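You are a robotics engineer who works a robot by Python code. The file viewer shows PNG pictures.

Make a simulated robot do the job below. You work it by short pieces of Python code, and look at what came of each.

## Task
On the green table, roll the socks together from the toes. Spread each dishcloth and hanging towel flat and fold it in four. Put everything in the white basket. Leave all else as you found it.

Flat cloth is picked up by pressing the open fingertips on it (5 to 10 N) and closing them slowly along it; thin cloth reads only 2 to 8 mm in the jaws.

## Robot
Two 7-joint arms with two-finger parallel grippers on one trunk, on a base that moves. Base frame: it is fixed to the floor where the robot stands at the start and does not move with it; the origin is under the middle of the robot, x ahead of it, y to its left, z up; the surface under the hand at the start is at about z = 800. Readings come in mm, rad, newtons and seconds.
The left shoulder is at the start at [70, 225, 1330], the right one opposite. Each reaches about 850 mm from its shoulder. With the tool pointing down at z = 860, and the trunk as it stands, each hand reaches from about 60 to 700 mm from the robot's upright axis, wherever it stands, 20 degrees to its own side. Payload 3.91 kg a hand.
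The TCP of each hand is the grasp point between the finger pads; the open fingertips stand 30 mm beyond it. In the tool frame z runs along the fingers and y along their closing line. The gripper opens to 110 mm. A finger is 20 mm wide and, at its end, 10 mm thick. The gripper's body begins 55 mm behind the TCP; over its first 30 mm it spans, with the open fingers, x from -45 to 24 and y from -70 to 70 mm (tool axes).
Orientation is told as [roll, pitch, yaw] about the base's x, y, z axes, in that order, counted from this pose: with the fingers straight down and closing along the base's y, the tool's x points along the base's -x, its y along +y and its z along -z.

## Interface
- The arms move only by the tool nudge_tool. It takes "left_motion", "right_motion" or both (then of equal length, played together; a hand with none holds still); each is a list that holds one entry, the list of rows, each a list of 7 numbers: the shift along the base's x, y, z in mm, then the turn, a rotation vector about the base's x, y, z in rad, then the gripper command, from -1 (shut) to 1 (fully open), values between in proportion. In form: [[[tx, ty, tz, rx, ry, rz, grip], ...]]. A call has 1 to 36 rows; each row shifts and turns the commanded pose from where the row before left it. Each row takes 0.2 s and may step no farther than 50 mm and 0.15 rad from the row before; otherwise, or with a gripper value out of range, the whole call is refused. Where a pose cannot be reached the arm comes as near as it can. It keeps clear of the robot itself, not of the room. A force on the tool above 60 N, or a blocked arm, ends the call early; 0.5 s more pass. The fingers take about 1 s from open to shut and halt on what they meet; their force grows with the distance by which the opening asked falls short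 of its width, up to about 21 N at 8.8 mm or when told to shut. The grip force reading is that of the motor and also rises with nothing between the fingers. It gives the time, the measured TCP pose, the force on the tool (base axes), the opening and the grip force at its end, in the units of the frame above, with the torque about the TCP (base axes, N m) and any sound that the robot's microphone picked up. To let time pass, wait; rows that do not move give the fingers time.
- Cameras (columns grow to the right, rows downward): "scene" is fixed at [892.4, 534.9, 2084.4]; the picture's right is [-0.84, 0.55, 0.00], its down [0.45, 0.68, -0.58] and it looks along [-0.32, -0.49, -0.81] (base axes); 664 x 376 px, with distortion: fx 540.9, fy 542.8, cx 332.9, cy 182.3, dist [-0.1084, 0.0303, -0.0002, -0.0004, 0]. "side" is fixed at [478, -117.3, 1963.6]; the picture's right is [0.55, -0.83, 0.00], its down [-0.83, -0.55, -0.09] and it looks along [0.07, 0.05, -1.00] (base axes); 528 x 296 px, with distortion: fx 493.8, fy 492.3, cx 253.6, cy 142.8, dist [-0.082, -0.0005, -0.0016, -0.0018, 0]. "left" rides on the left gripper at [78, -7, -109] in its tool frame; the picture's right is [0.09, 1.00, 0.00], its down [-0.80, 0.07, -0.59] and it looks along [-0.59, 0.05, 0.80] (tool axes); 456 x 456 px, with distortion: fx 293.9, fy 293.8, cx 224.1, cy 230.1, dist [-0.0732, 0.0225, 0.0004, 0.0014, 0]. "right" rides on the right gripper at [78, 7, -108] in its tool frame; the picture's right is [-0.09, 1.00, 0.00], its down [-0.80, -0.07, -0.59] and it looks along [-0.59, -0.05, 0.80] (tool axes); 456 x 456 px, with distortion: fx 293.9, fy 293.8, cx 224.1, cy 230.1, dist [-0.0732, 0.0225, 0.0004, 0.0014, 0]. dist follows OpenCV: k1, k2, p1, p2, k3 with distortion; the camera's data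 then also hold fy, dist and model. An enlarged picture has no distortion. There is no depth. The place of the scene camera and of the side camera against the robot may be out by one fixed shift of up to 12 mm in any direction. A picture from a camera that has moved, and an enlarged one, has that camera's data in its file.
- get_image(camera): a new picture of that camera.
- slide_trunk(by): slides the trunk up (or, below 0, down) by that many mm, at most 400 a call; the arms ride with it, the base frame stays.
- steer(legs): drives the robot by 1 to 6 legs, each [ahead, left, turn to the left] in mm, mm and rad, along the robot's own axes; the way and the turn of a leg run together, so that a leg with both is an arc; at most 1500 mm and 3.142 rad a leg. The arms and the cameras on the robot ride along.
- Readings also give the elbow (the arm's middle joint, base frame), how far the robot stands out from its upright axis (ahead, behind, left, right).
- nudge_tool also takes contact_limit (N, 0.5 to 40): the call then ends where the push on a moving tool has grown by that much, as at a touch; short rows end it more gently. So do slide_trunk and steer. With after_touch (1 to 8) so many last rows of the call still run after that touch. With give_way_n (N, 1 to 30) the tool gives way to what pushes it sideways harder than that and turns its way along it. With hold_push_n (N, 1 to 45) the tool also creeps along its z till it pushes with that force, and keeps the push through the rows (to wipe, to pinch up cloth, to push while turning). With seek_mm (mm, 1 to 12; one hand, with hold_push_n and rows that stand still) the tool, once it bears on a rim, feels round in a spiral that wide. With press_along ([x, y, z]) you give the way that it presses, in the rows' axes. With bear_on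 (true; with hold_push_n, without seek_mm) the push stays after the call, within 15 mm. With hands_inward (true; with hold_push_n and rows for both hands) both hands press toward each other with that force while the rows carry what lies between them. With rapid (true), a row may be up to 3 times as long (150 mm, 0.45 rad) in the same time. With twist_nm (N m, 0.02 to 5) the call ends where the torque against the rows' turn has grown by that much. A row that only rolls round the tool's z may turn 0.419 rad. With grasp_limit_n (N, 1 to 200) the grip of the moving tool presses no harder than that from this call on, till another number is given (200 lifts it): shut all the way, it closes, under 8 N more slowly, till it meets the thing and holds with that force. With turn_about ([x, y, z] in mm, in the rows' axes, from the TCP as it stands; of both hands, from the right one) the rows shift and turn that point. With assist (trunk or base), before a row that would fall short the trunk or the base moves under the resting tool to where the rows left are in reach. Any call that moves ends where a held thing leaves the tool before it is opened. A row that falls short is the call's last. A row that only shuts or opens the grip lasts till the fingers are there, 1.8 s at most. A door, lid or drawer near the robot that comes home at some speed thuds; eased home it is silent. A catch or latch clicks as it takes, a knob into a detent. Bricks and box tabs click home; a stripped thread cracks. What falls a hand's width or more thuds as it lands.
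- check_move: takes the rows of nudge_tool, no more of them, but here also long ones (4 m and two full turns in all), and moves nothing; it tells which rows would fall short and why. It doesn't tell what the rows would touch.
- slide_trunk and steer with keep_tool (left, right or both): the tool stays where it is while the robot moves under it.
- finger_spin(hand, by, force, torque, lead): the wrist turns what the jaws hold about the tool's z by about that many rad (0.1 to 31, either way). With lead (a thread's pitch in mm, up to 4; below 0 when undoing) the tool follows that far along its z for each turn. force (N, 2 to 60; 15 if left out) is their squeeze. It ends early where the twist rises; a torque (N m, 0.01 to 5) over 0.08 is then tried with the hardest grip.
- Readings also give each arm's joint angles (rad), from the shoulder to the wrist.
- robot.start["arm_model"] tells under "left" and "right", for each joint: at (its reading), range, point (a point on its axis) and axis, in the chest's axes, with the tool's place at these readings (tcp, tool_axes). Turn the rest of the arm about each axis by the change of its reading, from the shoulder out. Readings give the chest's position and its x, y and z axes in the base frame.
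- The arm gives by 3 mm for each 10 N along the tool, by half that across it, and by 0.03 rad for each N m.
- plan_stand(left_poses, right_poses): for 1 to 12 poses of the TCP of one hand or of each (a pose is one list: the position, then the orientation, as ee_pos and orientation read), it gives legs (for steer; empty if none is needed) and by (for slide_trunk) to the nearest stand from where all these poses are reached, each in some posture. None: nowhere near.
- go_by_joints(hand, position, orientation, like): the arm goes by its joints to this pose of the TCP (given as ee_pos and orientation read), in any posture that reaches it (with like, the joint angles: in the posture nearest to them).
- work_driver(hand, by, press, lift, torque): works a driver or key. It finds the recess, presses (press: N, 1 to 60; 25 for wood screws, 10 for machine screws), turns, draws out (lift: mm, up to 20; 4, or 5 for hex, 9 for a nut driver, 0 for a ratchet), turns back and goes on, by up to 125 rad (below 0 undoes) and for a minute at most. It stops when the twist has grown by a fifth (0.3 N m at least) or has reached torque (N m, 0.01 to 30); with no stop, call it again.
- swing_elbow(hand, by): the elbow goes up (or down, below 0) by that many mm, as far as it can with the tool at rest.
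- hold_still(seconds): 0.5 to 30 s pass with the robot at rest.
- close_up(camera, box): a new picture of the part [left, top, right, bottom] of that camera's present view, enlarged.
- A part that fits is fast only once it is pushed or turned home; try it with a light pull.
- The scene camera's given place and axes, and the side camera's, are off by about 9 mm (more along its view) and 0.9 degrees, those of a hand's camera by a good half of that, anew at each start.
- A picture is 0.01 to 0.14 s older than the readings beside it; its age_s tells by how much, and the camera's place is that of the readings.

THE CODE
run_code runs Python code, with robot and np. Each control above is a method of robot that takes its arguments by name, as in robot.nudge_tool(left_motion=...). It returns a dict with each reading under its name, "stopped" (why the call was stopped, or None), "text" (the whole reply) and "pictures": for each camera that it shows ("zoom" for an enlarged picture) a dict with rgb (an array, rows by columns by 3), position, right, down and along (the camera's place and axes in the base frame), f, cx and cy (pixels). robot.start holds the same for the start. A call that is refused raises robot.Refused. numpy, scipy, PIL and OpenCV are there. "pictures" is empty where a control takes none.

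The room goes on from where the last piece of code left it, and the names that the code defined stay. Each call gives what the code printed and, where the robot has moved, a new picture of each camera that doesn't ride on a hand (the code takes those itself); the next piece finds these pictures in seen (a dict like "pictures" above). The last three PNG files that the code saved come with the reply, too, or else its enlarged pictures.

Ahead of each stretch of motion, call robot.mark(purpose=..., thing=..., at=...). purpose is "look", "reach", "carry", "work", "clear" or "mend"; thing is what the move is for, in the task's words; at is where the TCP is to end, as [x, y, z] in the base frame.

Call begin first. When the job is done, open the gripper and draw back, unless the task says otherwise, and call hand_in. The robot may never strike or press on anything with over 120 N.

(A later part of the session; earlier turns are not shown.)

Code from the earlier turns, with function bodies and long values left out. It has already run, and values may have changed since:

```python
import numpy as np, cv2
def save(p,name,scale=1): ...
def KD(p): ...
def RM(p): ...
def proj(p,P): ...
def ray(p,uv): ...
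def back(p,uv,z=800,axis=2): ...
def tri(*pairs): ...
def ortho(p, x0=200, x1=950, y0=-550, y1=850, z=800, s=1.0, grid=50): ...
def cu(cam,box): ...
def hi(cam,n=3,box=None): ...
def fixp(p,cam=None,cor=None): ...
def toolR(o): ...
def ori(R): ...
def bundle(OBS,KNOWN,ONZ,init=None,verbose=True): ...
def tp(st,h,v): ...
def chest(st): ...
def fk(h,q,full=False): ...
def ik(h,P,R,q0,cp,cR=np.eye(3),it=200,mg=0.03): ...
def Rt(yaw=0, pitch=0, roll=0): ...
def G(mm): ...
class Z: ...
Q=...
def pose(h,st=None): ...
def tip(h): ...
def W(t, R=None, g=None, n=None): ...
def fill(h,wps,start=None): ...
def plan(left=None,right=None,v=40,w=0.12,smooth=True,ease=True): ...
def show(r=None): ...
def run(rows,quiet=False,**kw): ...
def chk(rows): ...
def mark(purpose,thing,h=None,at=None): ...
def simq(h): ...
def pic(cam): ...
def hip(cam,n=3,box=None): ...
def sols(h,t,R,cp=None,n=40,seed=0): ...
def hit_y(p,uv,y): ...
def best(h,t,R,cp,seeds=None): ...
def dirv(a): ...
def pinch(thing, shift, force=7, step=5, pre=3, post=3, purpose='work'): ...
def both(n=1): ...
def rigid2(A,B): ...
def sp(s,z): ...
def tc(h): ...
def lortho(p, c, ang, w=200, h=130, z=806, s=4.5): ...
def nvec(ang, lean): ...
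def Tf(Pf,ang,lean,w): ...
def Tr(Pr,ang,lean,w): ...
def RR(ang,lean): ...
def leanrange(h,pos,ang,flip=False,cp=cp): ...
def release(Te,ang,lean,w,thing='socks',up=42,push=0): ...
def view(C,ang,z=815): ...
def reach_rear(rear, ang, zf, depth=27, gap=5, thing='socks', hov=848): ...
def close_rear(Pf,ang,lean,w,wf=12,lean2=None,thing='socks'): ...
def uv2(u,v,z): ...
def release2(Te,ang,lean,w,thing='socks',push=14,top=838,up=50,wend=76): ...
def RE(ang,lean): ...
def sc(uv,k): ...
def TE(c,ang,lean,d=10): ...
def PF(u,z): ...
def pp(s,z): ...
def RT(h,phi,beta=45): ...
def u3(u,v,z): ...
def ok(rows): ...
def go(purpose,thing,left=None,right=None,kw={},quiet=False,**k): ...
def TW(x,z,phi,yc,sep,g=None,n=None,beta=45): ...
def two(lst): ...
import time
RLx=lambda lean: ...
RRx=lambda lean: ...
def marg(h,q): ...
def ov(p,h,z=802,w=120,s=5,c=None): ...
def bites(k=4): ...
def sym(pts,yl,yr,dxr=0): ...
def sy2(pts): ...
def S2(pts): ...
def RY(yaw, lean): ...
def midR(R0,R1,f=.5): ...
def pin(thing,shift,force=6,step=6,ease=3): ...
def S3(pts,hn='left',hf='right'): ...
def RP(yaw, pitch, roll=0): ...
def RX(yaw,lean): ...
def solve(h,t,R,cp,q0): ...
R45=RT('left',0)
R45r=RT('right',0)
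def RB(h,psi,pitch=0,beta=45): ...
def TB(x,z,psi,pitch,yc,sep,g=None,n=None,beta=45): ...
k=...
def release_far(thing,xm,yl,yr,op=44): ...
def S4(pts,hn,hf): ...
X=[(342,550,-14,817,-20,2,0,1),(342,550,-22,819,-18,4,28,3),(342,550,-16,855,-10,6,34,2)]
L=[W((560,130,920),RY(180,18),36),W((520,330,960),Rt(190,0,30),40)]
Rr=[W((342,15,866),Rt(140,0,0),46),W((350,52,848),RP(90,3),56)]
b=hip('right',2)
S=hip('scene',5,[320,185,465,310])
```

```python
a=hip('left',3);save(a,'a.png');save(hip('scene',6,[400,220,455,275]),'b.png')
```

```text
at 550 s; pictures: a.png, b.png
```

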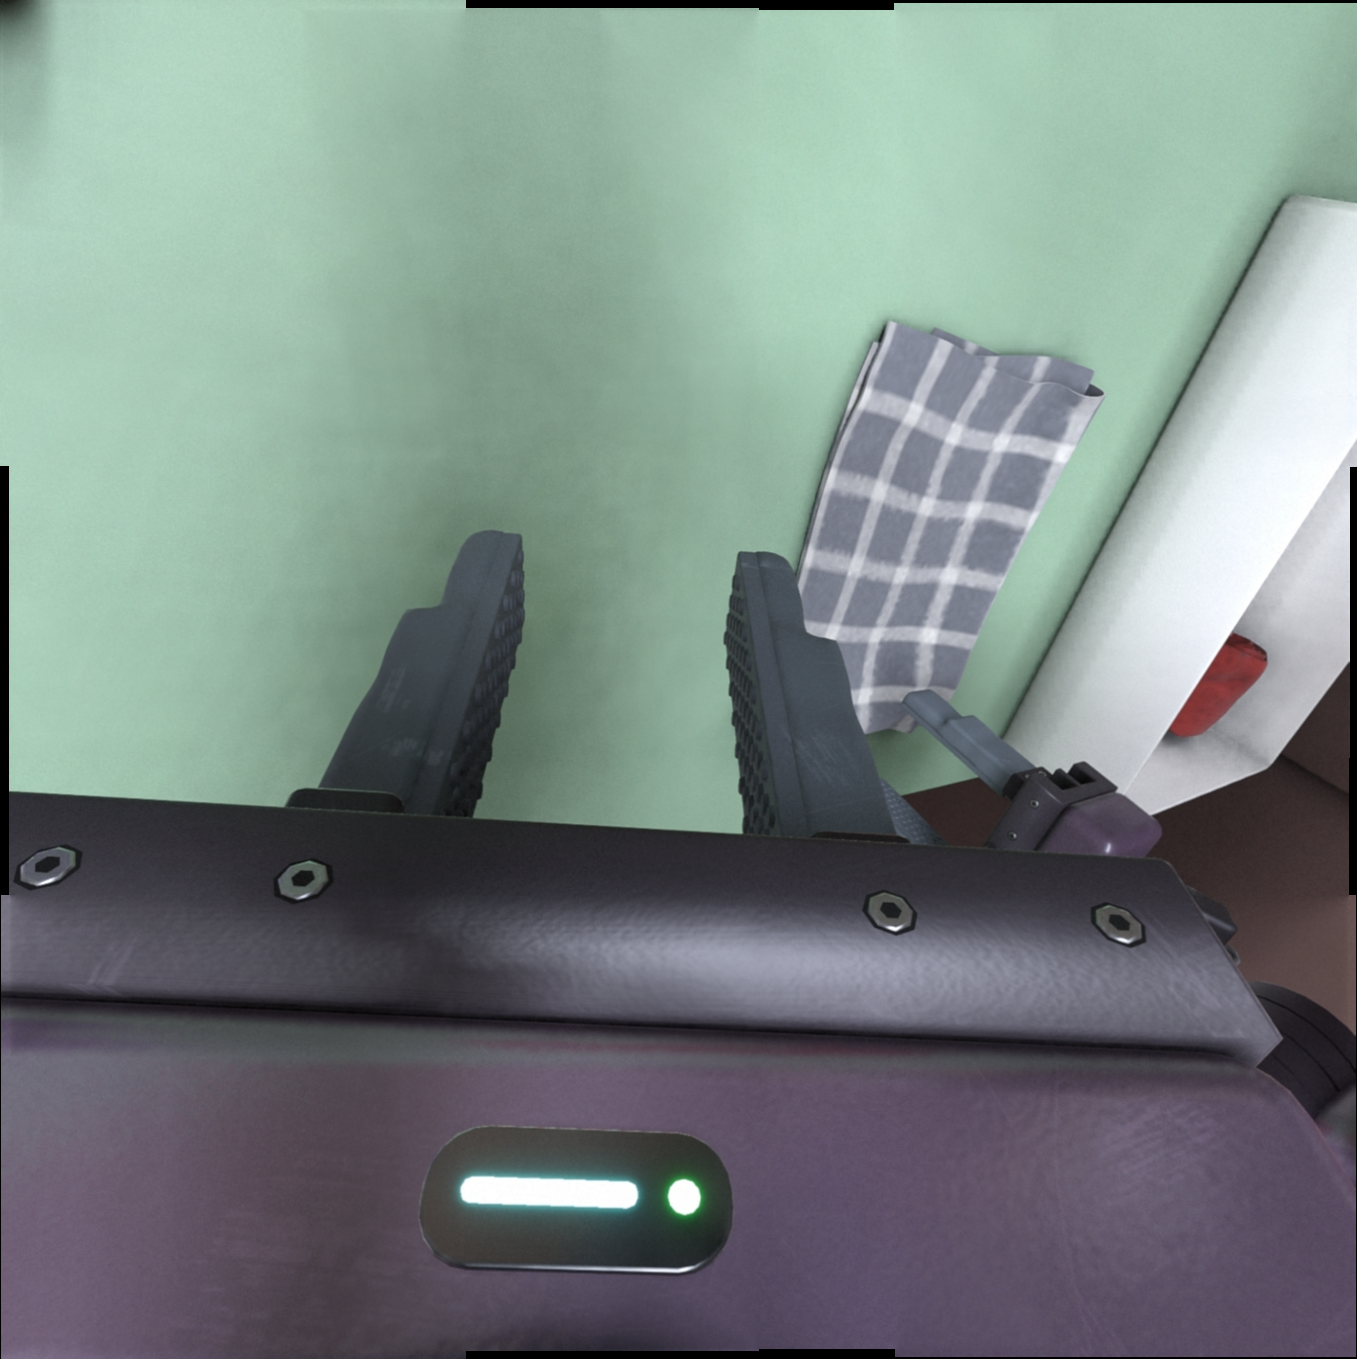

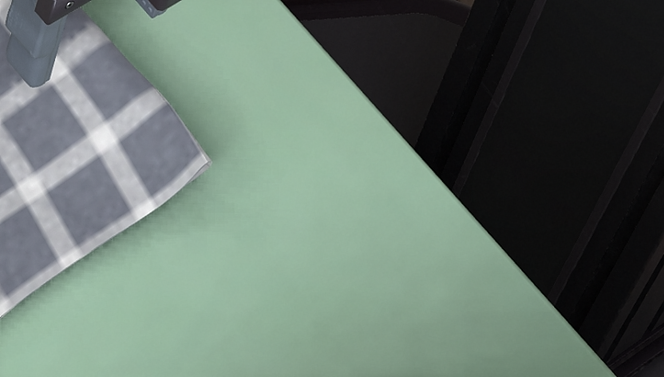

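```python
def pin(thing,shift,force=6,step=7,purpose='work'):
    op={h:(Q.g[h]+1)*55 for h in shift};n=max(1,int(np.ceil((min(op.values())-14)/step-0.2)));rows={}
    for h,s in shift.items():
        s=np.array(s,float);o=np.r_[np.linspace(op[h],14,n+1),7,0];f=-np.diff(o)/op[h]
        g=[G(x) for x in o[1:n+1]]+[-1,-1]
        rows[h]=[[0,0,0,0,0,0,Q.g[h]]]*2+[[s[0]*f[i],s[1]*f[i],0,0,0,0,g[i]] for i in range(n+2)]+[[0,0,0,0,0,0,-1]]*2
    h=next(iter(shift));mark(purpose,thing,at=pose(h)[0]+np.array(shift[h],float))
    r=run(rows,quiet=True,hold_push_n=force)
    for _ in range(2):
        print('pinch',[(h,tip(h).round(1),r[h+'_opening'],r[h+'_grasp_force'],r[h+'_ft_force']) for h in shift],r['stopped'])
        if all(r[h+'_grasp_force']>12 for h in shift): break
        r=run({h:[[0,0,.7,0,0,0,-1]]*4 for h in shift},quiet=True)
    return r
r=go('reach','gray towel',right=[W((347,42,803),RP(90,3),58,n=4)],quiet=True)
r=pin('gray towel',{'right':(26,0,0)},force=6)
b=hip('right',2);save(b,'a.png');save(hip('scene',5,[320,185,465,310]),'c.png')
```

```text
5 rows: every row is in reach
pinch [('right', array([371.1,  42.1, 802.8]), 7.3, 19.1, [1.1, -0.5, 5.1])] None
at 555 s; pictures: scene, side, a.png, c.png
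```

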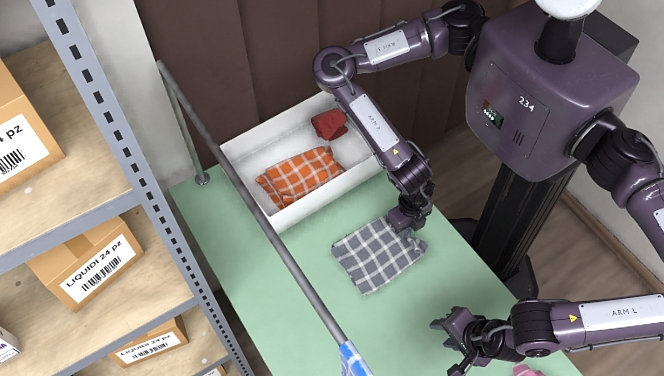

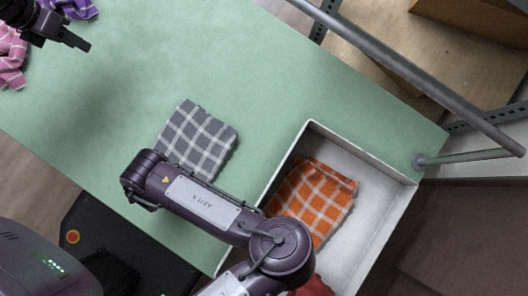

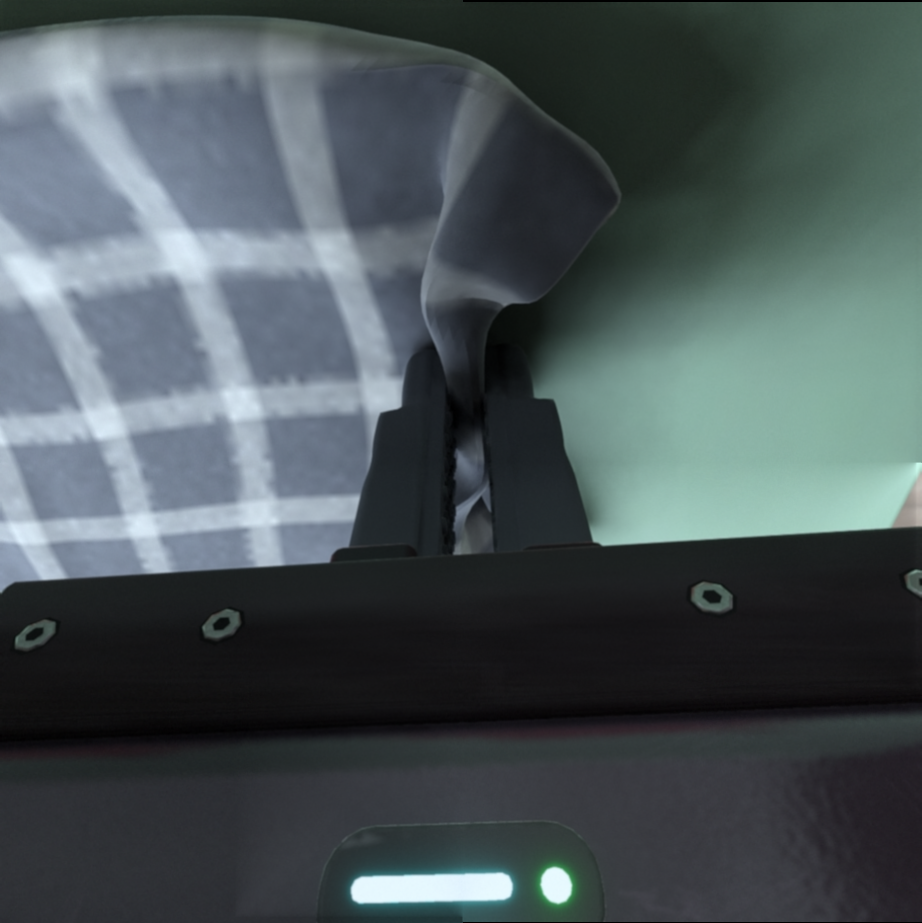

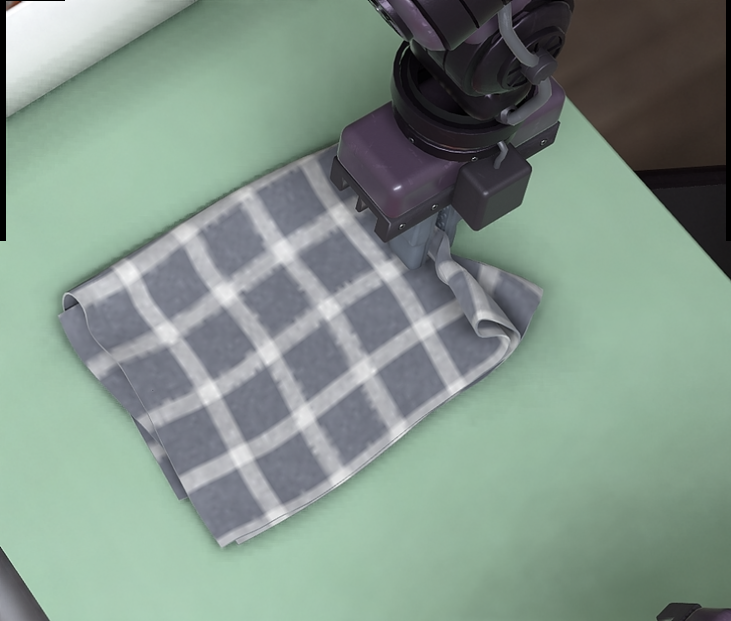

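```python
P_=[W((378,42,855),RP(90,2),0,n=3),W((430,32,1000),RP(90,0)),W((505,-50,1125),RP(90,3)),W((595,-200,1135),RP(90,3)),W((622,-262,1095),RP(88,2),n=4)]
r=go('carry','gray towel',right=P_)
time.sleep(.5)
b=hip('right',2);save(b,'a.png');S=hip('scene',4,[200,60,380,240]);save(S,'c.png');D=hip('side',3,[250,80,426,179]);save(D,'b.png')
```

```text
21 rows: every row is in reach
t 559.3 stopped: None
  L tip [519.1 330.2 959.5] rpy [  30.3    0.  -170.2] F [0.5, -0.5, -0.1] open 39.2 gf 0.0 q [ 1.8   1.26 -2.01  1.92 -0.94  0.34 -0.69] el [239.0, 608.0, 1287.0]
  R tip [ 622.6 -262.9 1093. ] rpy [-2.3  0.  88. ] F [0.6, 0.1, 2.1] open 3.8 gf 20.6 q [ 2.34  0.69 -2.51  1.38 -1.26  0.6   0.56] el [314.0, -304.0, 1424.0]
   right joints allow a turn about the tool's z of: [2.443, -3.491]
at 560 s; pictures: scene, side, a.png, c.png, b.png
```

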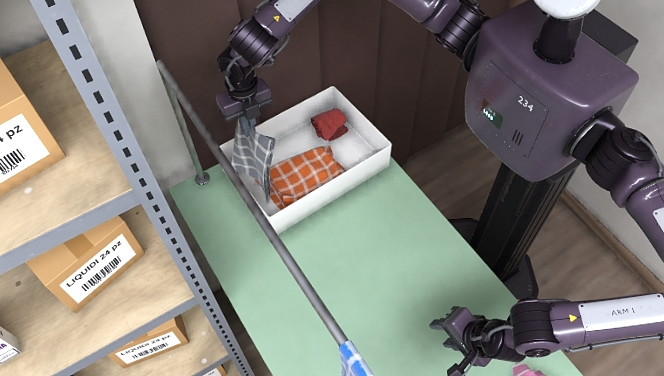

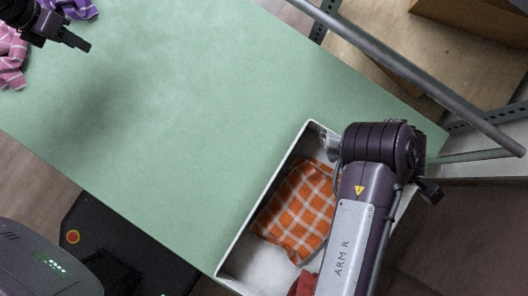

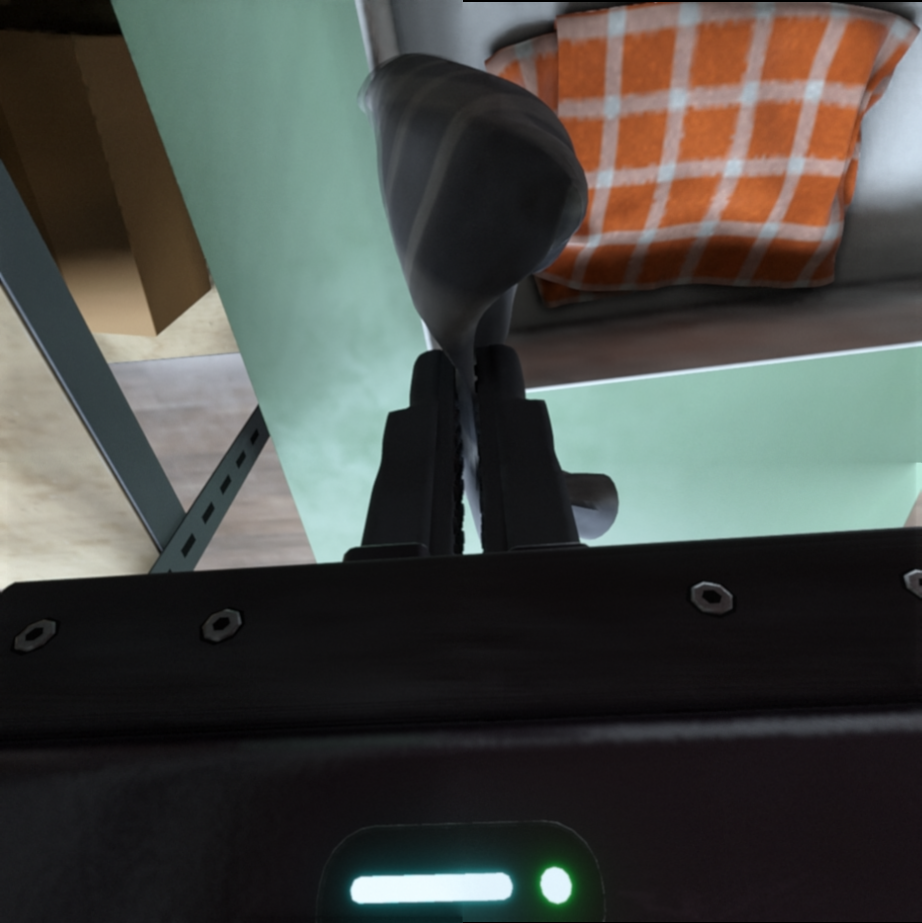

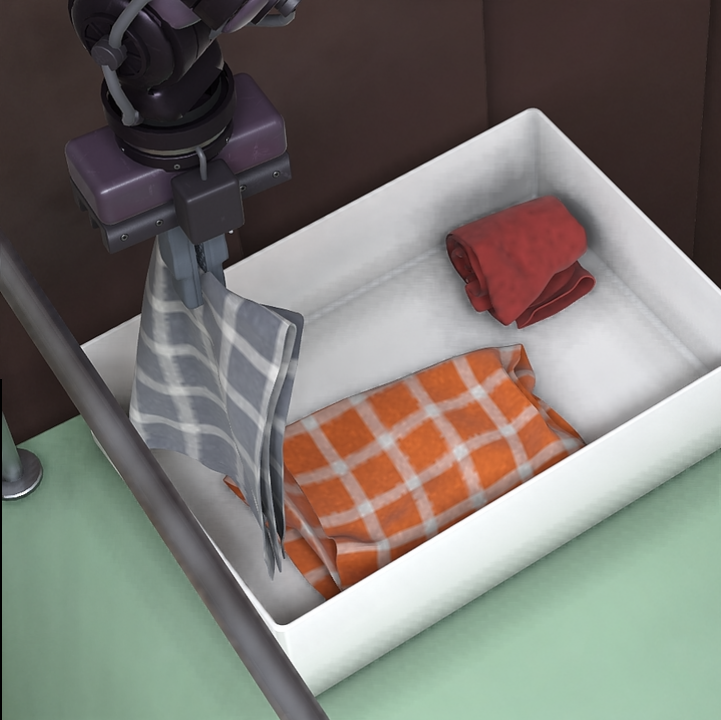

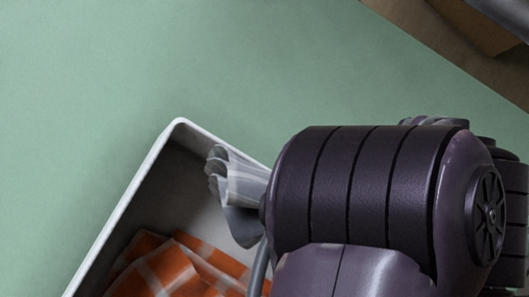

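```python
P_=[W((603,-266,1082),RP(82,2),n=2),W((603,-266,1038),RP(82,2),n=2),W((578,-266,1008),RP(84,4),n=2),W((520,-265,945),RP(88,6),n=3),W((462,-263,882),RP(90,10),n=3),W((432,-262,852),RP(90,16),n=2)]
r=go('carry','gray towel',right=P_,v=32)
b=hip('right',2);save(b,'a.png');S=hip('scene',4,[215,80,395,240]);save(S,'c.png')
```

```text
15 rows: every row is in reach
t 564.6 stopped: None
  L tip [519.4 329.8 959.5] rpy [  30.2    0.  -170.2] F [2.4, -1.4, -0.8] open 39.2 gf 0.0 q [ 1.79  1.25 -2.01  1.91 -0.93  0.34 -0.69] el [240.0, 608.0, 1287.0]
  R tip [ 433.  -260.7  851.3] rpy [-15.7  -0.3  89.9] F [1.0, 0.8, -0.6] open 3.8 gf 21.1 q [ 1.7   1.58 -2.23  2.14 -0.85 -0.39  0.4 ] el [144.0, -422.0, 1260.0]
   right joints allow a turn about the tool's z of: [2.443, -3.316]
at 565 s; pictures: scene, side, a.png, c.png
```

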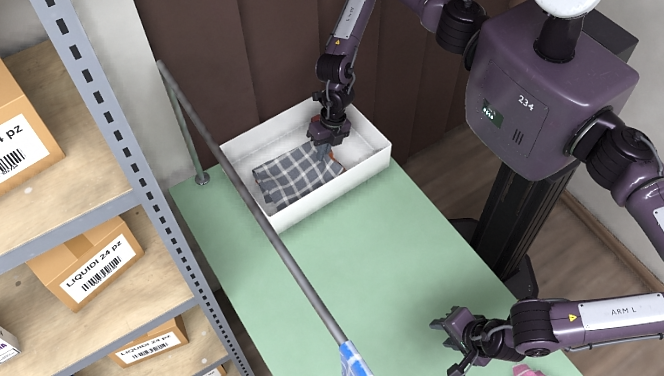

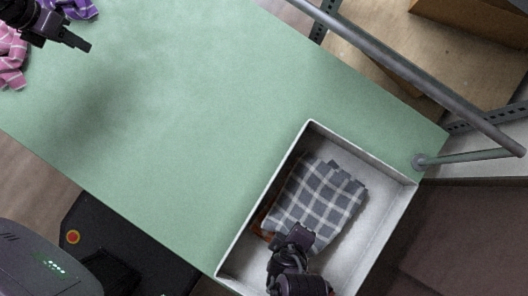

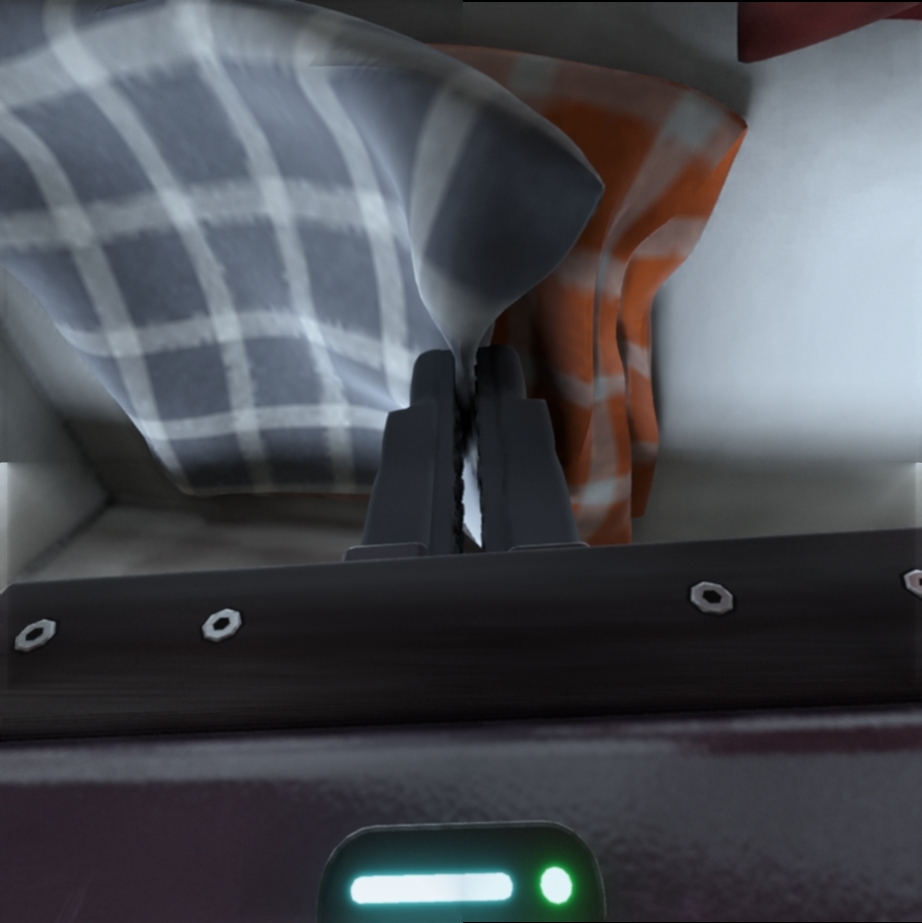

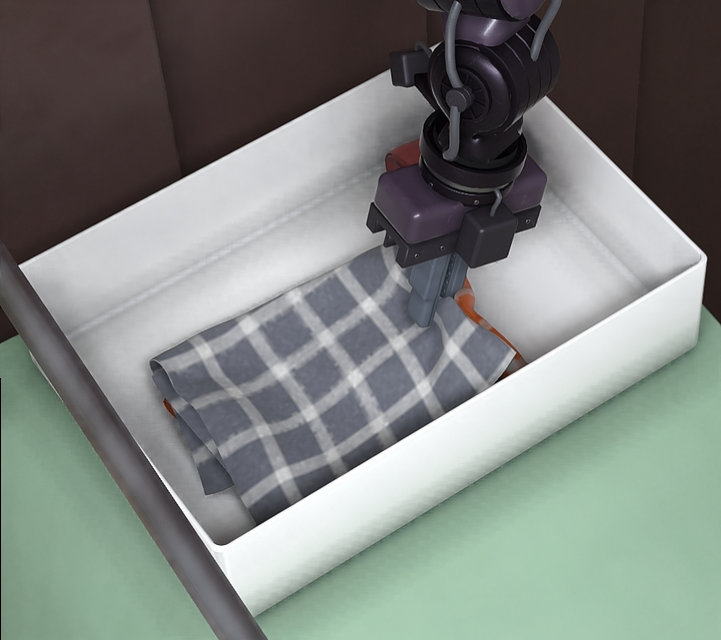

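```python
P_=[W((420,-260,842),RP(90,16),0,n=2),W((412,-258,844),RP(90,16),30,n=3),W((400,-245,880),RP(92,12),36,n=2),W((430,-170,970),RP(110,8),40,n=3)]
r=go('clear','gray towel',right=P_,v=36)
S=hip('scene',4,[215,80,395,240]);save(S,'c.png')
S2_=hip('scene',6,[325,330,385,376]);save(S2_,'b.png')
RR60=RT('right',0,60);tb=np.array((753,338,1196.));pre=tb-80*RR60[:,2]
Rr=[W((560,40,1110),RT('right',55,55),50),W(pre,RR60,56)]
chk(plan(right=Rr+[W(tb,RR60),W((748,10,1196),RT('right',0,46))]));plan(right=Rr);simq('right')
```

```text
12 rows: every row is in reach
t 567.9 stopped: None
  L tip [518.9 329.9 959.8] rpy [  30.3    0.  -170.2] F [1.9, -1.2, -0.2] open 39.2 gf 0.1 q [ 1.79  1.25 -2.01  1.92 -0.93  0.34 -0.69] el [240.0, 608.0, 1287.0]
  R tip [ 429.  -170.1  970.6] rpy [ -7.5   3.  109.9] F [0.0, 0.2, -0.3] open 40.0 gf 0.0 q [ 1.86  1.3  -1.91  2.34 -1.4  -0.12  0.67] el [227.0, -406.0, 1292.0]
   right joints allow a turn about the tool's z of: [2.269, -3.665]
61 rows: every row is in reach
right q [ 1.58  0.39 -1.84  1.46  0.26 -0.02 -1.53] err 0.0 elbow [ 415. -218. 1270.] wrist [ 603.   78. 1196.]
at 568 s; pictures: scene, side, c.png, b.png
```

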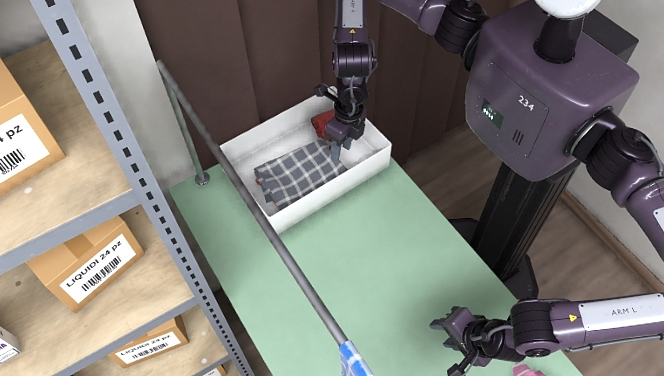

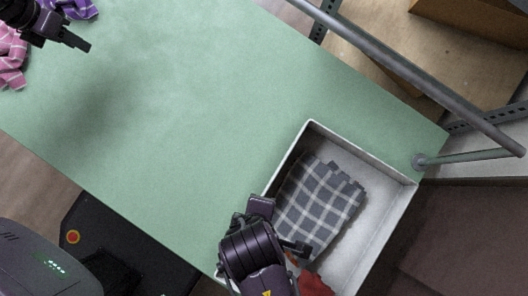

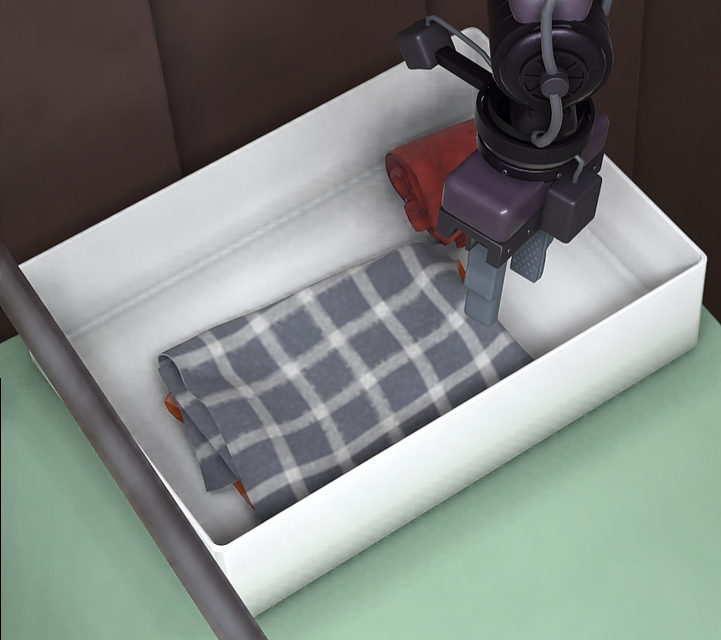

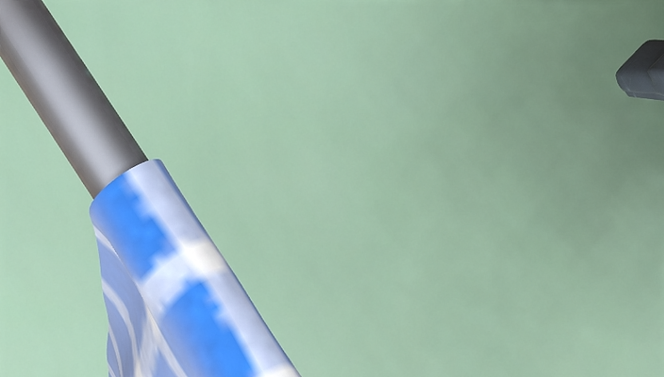

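```python
e=back(S2_,np.array((125,168.)),1258);print(e)
tb=np.array((753,e[1]+25,1196.));pre=tb-80*RR60[:,2]
Rr=[W((560,40,1110),RT('right',55,55),50),W(pre,RR60,56)]
L=[W((560,335,990),RT('left',55,40),46),W((615,330,1030),RT('left',15,45),50)]
r=go('reach','blue towel',left=L,right=Rr)
a,b=both(2)
```

```text
[ 745.63950084  310.97248583 1258.        ]
24 rows: every row is in reach
t 573.9 stopped: None
  L tip [ 615.   330.9 1029.5] rpy [  46.1   74.8 -179.2] F [1.2, 2.8, 2.0] open 48.1 gf 0.1 q [ 1.5   1.43 -2.14  1.9   0.34  0.35 -1.67] el [187.0, 623.0, 1256.0]
  R tip [ 713.7  266.8 1195.2] rpy [ -50.4   89.7 -170.4] F [1.9, -2.8, 0.8] open 55.9 gf 0.1 q [ 1.6   0.41 -1.85  1.49  0.27 -0.04 -1.52] el [414.0, -223.0, 1273.0]
   left joints allow a turn about the tool's z of: [1.396, -4.712] | right joints allow a turn about the tool's z of: [5.76, -1.92]
at 574 s; pictures: scene, side, hands.png
```

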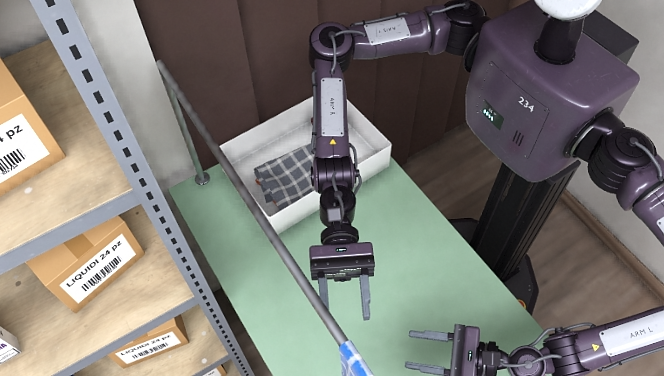

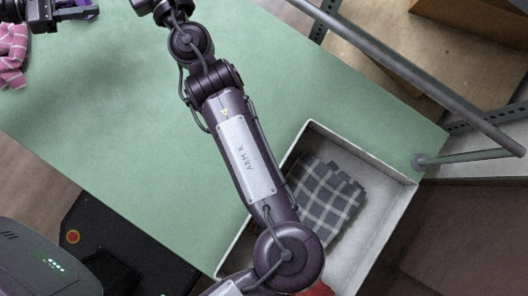

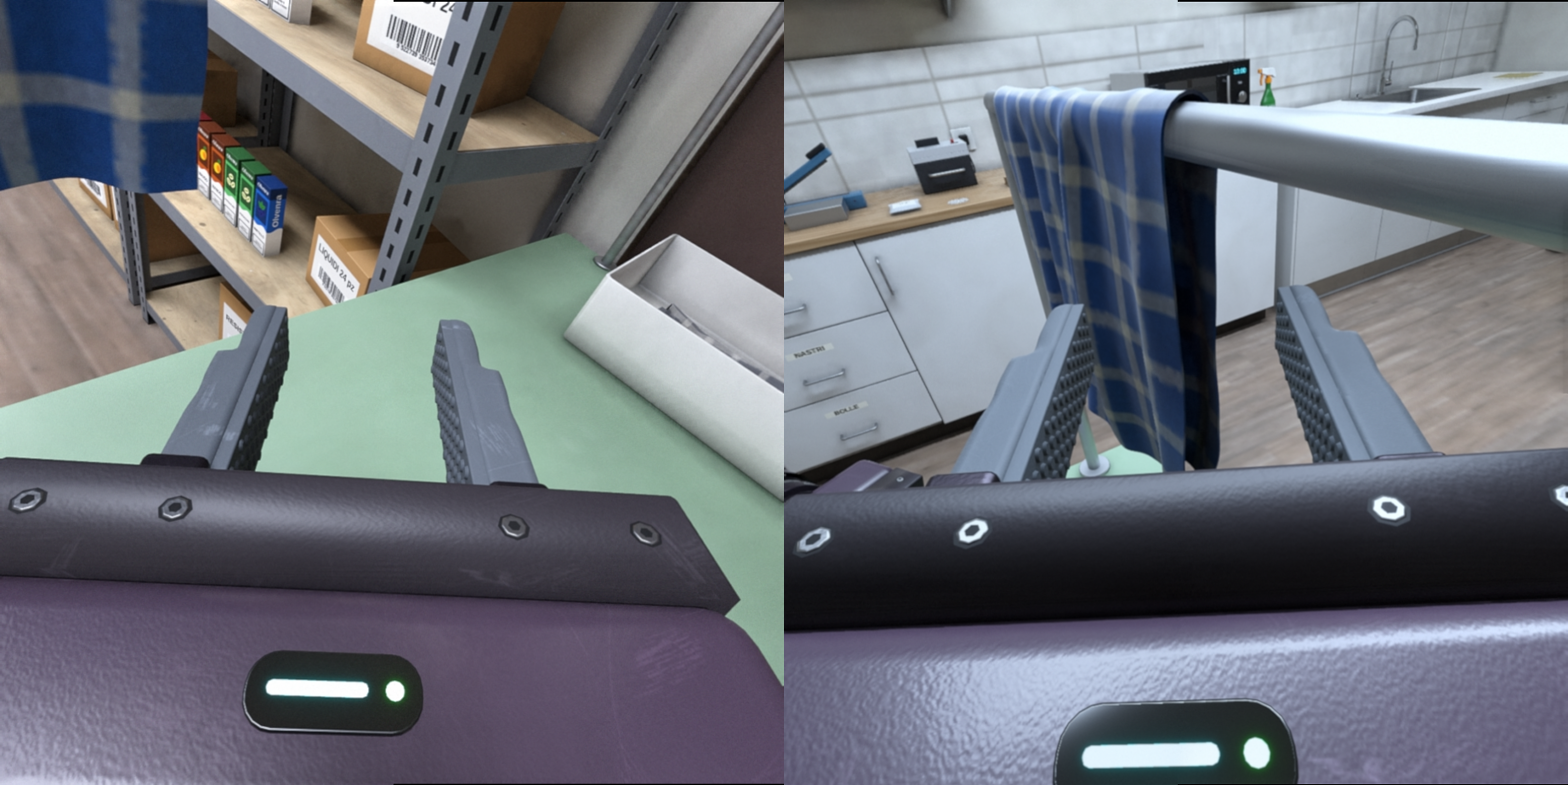

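```python
r=go('reach','blue towel',right=[W((756,336,1196),RR60,54,n=4),W(None,None,0,n=3),W(None,n=3)],ease=False,smooth=False)
assert 1.0<r['right_opening']<8
r=go('work','blue towel',right=[W((750,0,1198),RT('right',0,46),0)],v=30)
t=tip('right')
Rr=[W(t+[-3,-3,0],None,50,n=3),W((696,-54,1190),R45r,52,n=3),W((680,-68,1038),R45r,50)]
L=[W((635,328,1031),RT('left',10,45),50,n=3),W((655,325,1033),RT('left',5,45),50,n=3),W((680,320,1038),R45,52)]
r=go('reach','blue towel',left=L,right=Rr)
a,b=both(2);S=hip('scene',4,[240,200,400,376]);save(S,'b.png');D=hip('side',3,[170,0,346,99]);save(D,'a.png')
```

```text
10 rows: every row is in reach
t 578.1 stopped: None
  L tip [ 615.1  331.2 1029.4] rpy [  46.2   74.8 -179.1] F [0.2, 2.0, 0.9] open 48.1 gf 0.0 q [ 1.51  1.43 -2.14  1.9   0.34  0.35 -1.67] el [187.0, 623.0, 1256.0]
  R tip [ 756.2  335.6 1195.9] rpy [ 53.7  89.7 -66.1] F [1.3, -1.8, 1.8] open 2.7 gf 14.7 q [ 1.55  0.13 -1.81  1.12  0.23  0.05 -1.49] el [431.0, -141.0, 1260.0]
   right joints allow a turn about the tool's z of: [4.189, -2.094]
13 rows: every row is in reach
t 581.8 stopped: None
  L tip [ 615.1  330.5 1029.7] rpy [  46.1   74.8 -179.2] F [0.9, 0.4, 1.3] open 48.1 gf 0.1 q [ 1.5   1.43 -2.14  1.9   0.34  0.35 -1.67] el [188.0, 623.0, 1256.0]
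  R tip [7.4970e+02 5.0000e-01 1.1995e+03] rpy [-171.5   89.9   54.4] F [2.1, -3.2, 1.0] open 2.7 gf 15.1 q [ 1.64  1.   -1.89  1.69  0.27  0.12 -1.57] el [309.0, -364.0, 1276.0]
   right joints allow a turn about the tool's z of: [5.76, -1.745]
12 rows: every row is in reach
t 585.4 stopped: None
  L tip [ 680.8  320.  1037.7] rpy [ 11.6  89.9 146.9] F [0.5, 0.6, 3.0] open 51.0 gf 0.1 q [ 1.35  1.17 -2.08  1.62  0.67  0.35 -1.7 ] el [258.0, 598.0, 1231.0]
  R tip [ 680.9  -69.1 1037.7] rpy [ -25.9   89.8 -161.1] F [2.5, -3.5, 1.8] open 50.5 gf 0.0 q [ 1.33  1.11 -2.06  1.68  0.65  0.25 -1.75] el [273.0, -383.0, 1226.0]
   left joints allow a turn about the tool's z of: [1.396, -4.887] | right joints allow a turn about the tool's z of: [5.061, -1.396]
at 585 s; pictures: scene, side, hands.png, b.png, a.png
```

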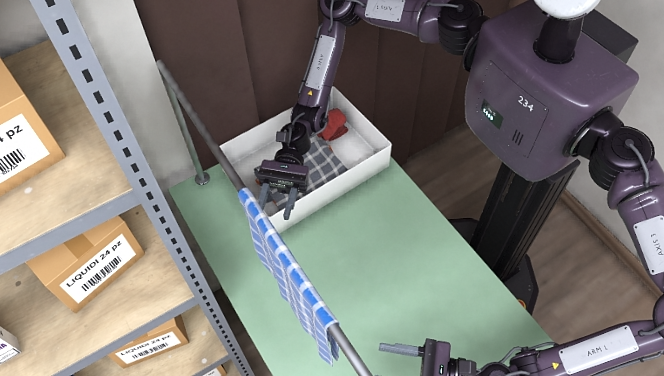

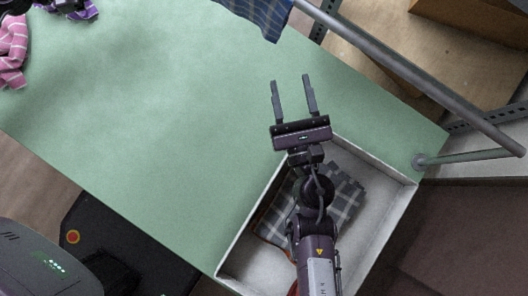

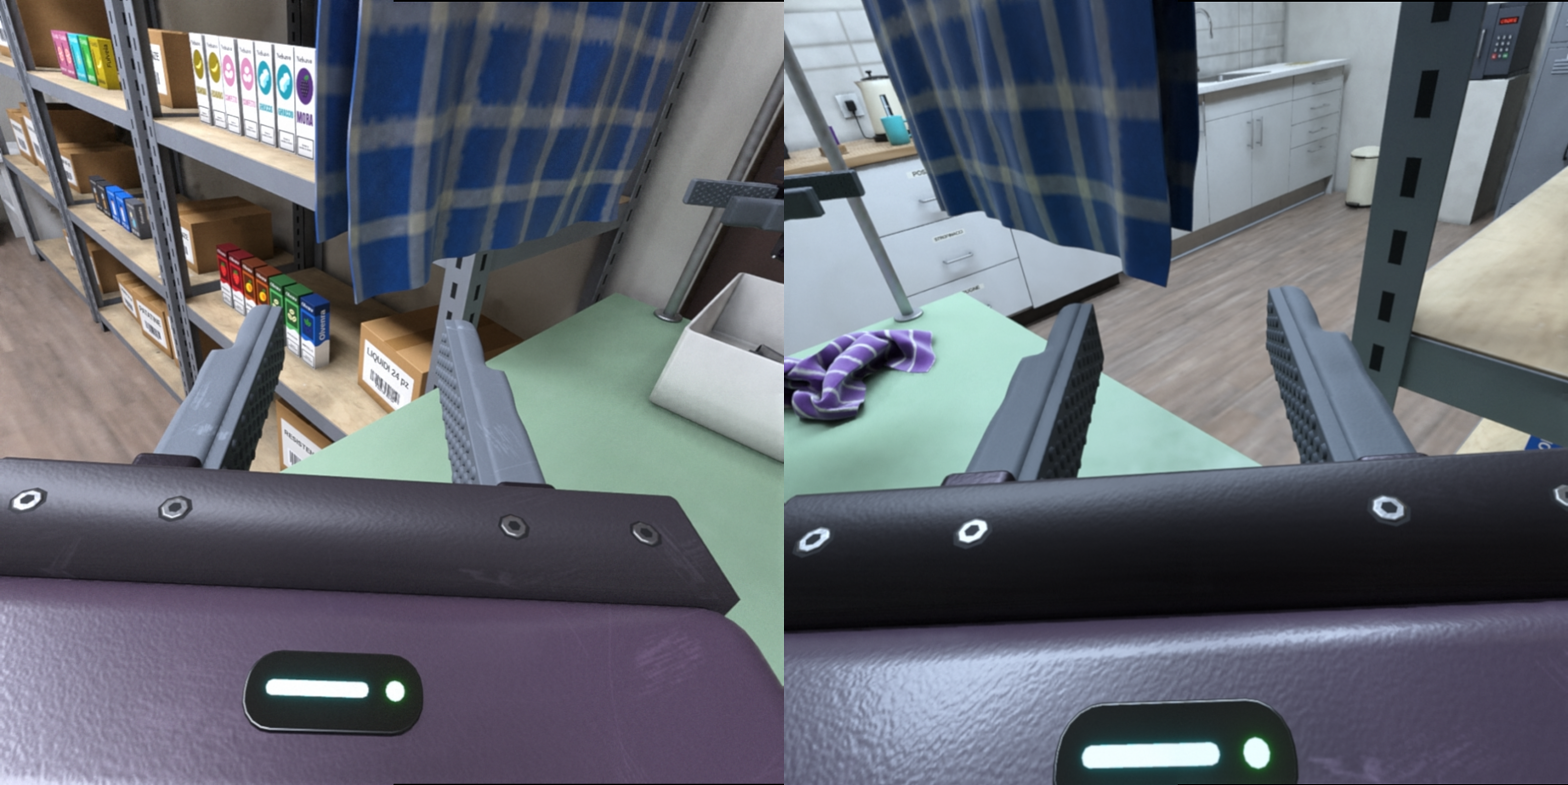

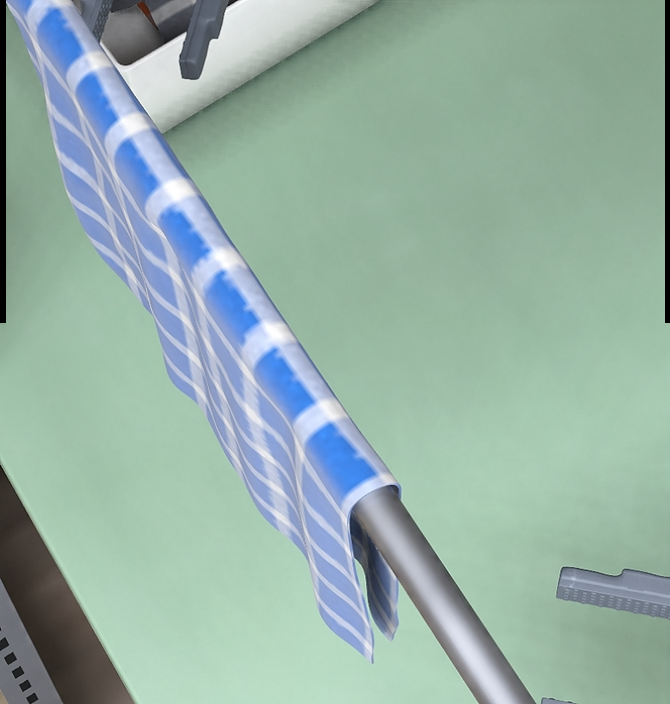

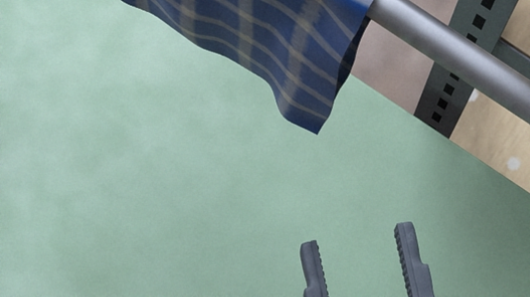

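```python
cl,e=tri((a,(355*k,304*k)),(S,(391,640)));print('L',cl,e,'back',tri((a,(317*k,243*k)),(S,(372,662))))
cr,e=tri((b,(383*k,287*k)),(D,(318,134)));print('R',cr,e,'back',back(b,np.array((408*k,231*k)),755,0).round(1))
print(tri((a,(355*k,304*k)),(b,(165*k,215*k))),tri((a,(617*k,221*k)),(b,(383*k,287*k))))
```

```text
L [ 652.9  335.4 1082.2] [104.2, 104.2] back (array([ 649.4,  296.2, 1026.3]), [101.7, 101.7])
R [ 627.7  -90.  1152.6] [88.7, 88.7] back [ 755.  -227.1  973.6]
(array([566.5,  54.2, 856.8]), [169.2, 169.2]) (array([ 424.2,  -42.4, 1108. ]), [151.2, 151.2])
at 585 s; pictures: none, as the robot has not moved
```

```python
KS=1/0.85
def hp(u,v): return np.array((u*KS,v*KS))
cl,e=tri((a,hp(355,304)),(S,(391,640)));print('L',cl,e,'back',tri((a,hp(317,243)),(S,(372,662))))
cr,e=tri((b,hp(383,287)),(D,(318,134)));print('R',cr,e,'back',back(b,hp(408,231),755,0).round(1))
print(tri((a,hp(355,304)),(b,hp(165,215))),tri((a,hp(617,221)),(b,hp(383,287))))
```

```text
L [ 735.3  271.3 1016.7] [1.0, 1.0] back (array([ 752.5,  281.2, 1043.3]), [1.0, 1.0])
R [ 726.8   -9.  1017.6] [0.2, 0.2] back [ 7.5500e+02 -3.0000e-01  1.0338e+03]
(array([ 740.4,  267.1, 1011.5]), [1.6, 1.6]) (array([ 725.2,  -11.1, 1018.6]), [0.1, 0.1])
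at 585 s; pictures: none, as the robot has not moved
```

```python
tl=np.array((746,251,1026.));tr=np.array((738,10,1025.))
L=[W(tl-35*R45[:,2],R45,50,n=2),W(tl,R45,46,n=3)]
Rr=[W(tr-40*R45r[:,2],R45r,46,n=2),W(tr,R45r,40,n=3)]
r=go('reach','blue towel',left=L,right=Rr)
a,b=both(2)
```

```text
6 rows: every row is in reach
t 587.7 stopped: None
  L tip [ 745.3  250.6 1026.4] rpy [  81.    89.9 -143.9] F [0.4, 0.6, 0.8] open 45.1 gf 0.1 q [ 1.29  0.9  -1.99  1.41  0.64  0.26 -1.65] el [322.0, 551.0, 1206.0]
  R tip [ 737.7   10.2 1024.8] rpy [139.7  89.7   4.8] F [1.7, -2.9, 1.6] open 40.5 gf 0.1 q [ 1.29  0.82 -2.    1.46  0.64  0.14 -1.7 ] el [338.0, -329.0, 1201.0]
   left joints allow a turn about the tool's z of: [1.571, -6.283] | right joints allow a turn about the tool's z of: [6.109, -1.571]
at 588 s; pictures: scene, side, hands.png
```

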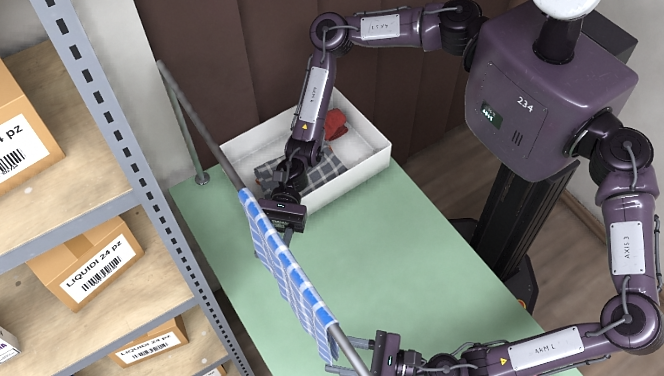

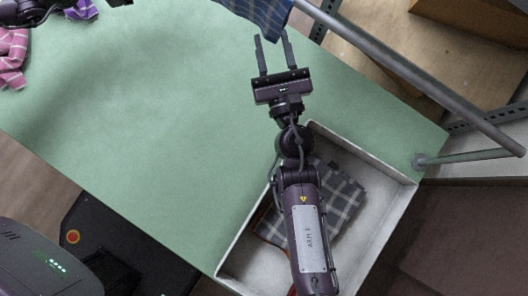

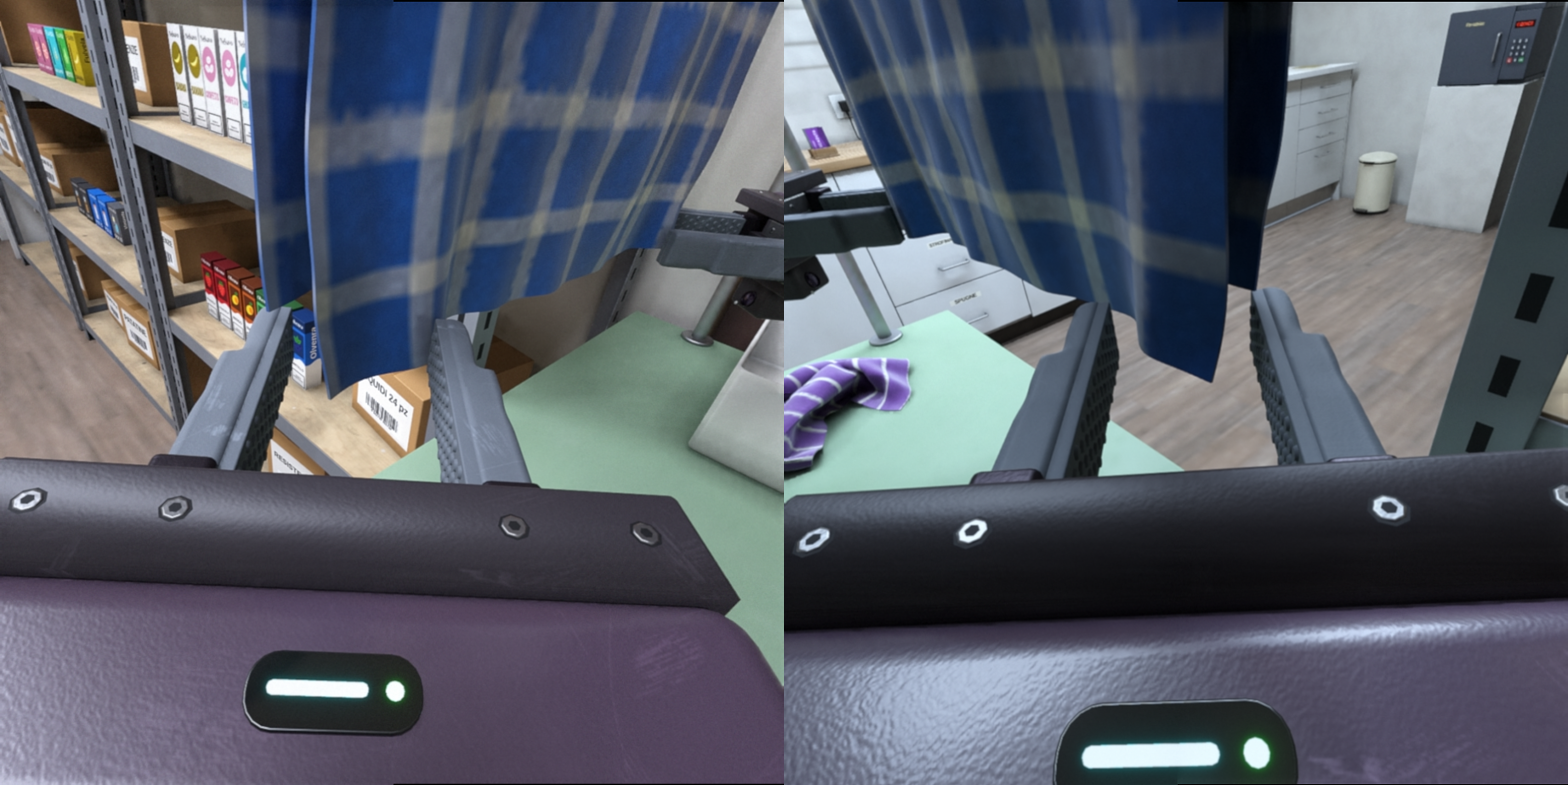

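```python
r=go('work','blue towel',left=[W(None,None,0,n=1),W(None,n=4)],right=[W(None,None,0,n=1),W(None,n=4)],ease=False,smooth=False)
a,b=both(2)
```

```text
5 rows: every row is in reach
t 589.9 stopped: None
  L tip [ 745.2  250.6 1026.1] rpy [-156.4   89.7  -21.3] F [-0.1, -1.2, 0.3] open 1.9 gf 21.0 q [ 1.29  0.89 -1.99  1.41  0.65  0.26 -1.66] el [322.0, 551.0, 1205.0]
  R tip [ 737.6   10.1 1024.9] rpy [139.4  89.7   4.4] F [1.7, -2.8, 1.8] open 8.6 gf 20.8 q [ 1.29  0.82 -2.    1.47  0.64  0.14 -1.7 ] el [338.0, -329.0, 1201.0]
   left joints allow a turn about the tool's z of: [1.571, -6.283] | right joints allow a turn about the tool's z of: [6.109, -1.571]
at 590 s; pictures: scene, side, hands.png
```

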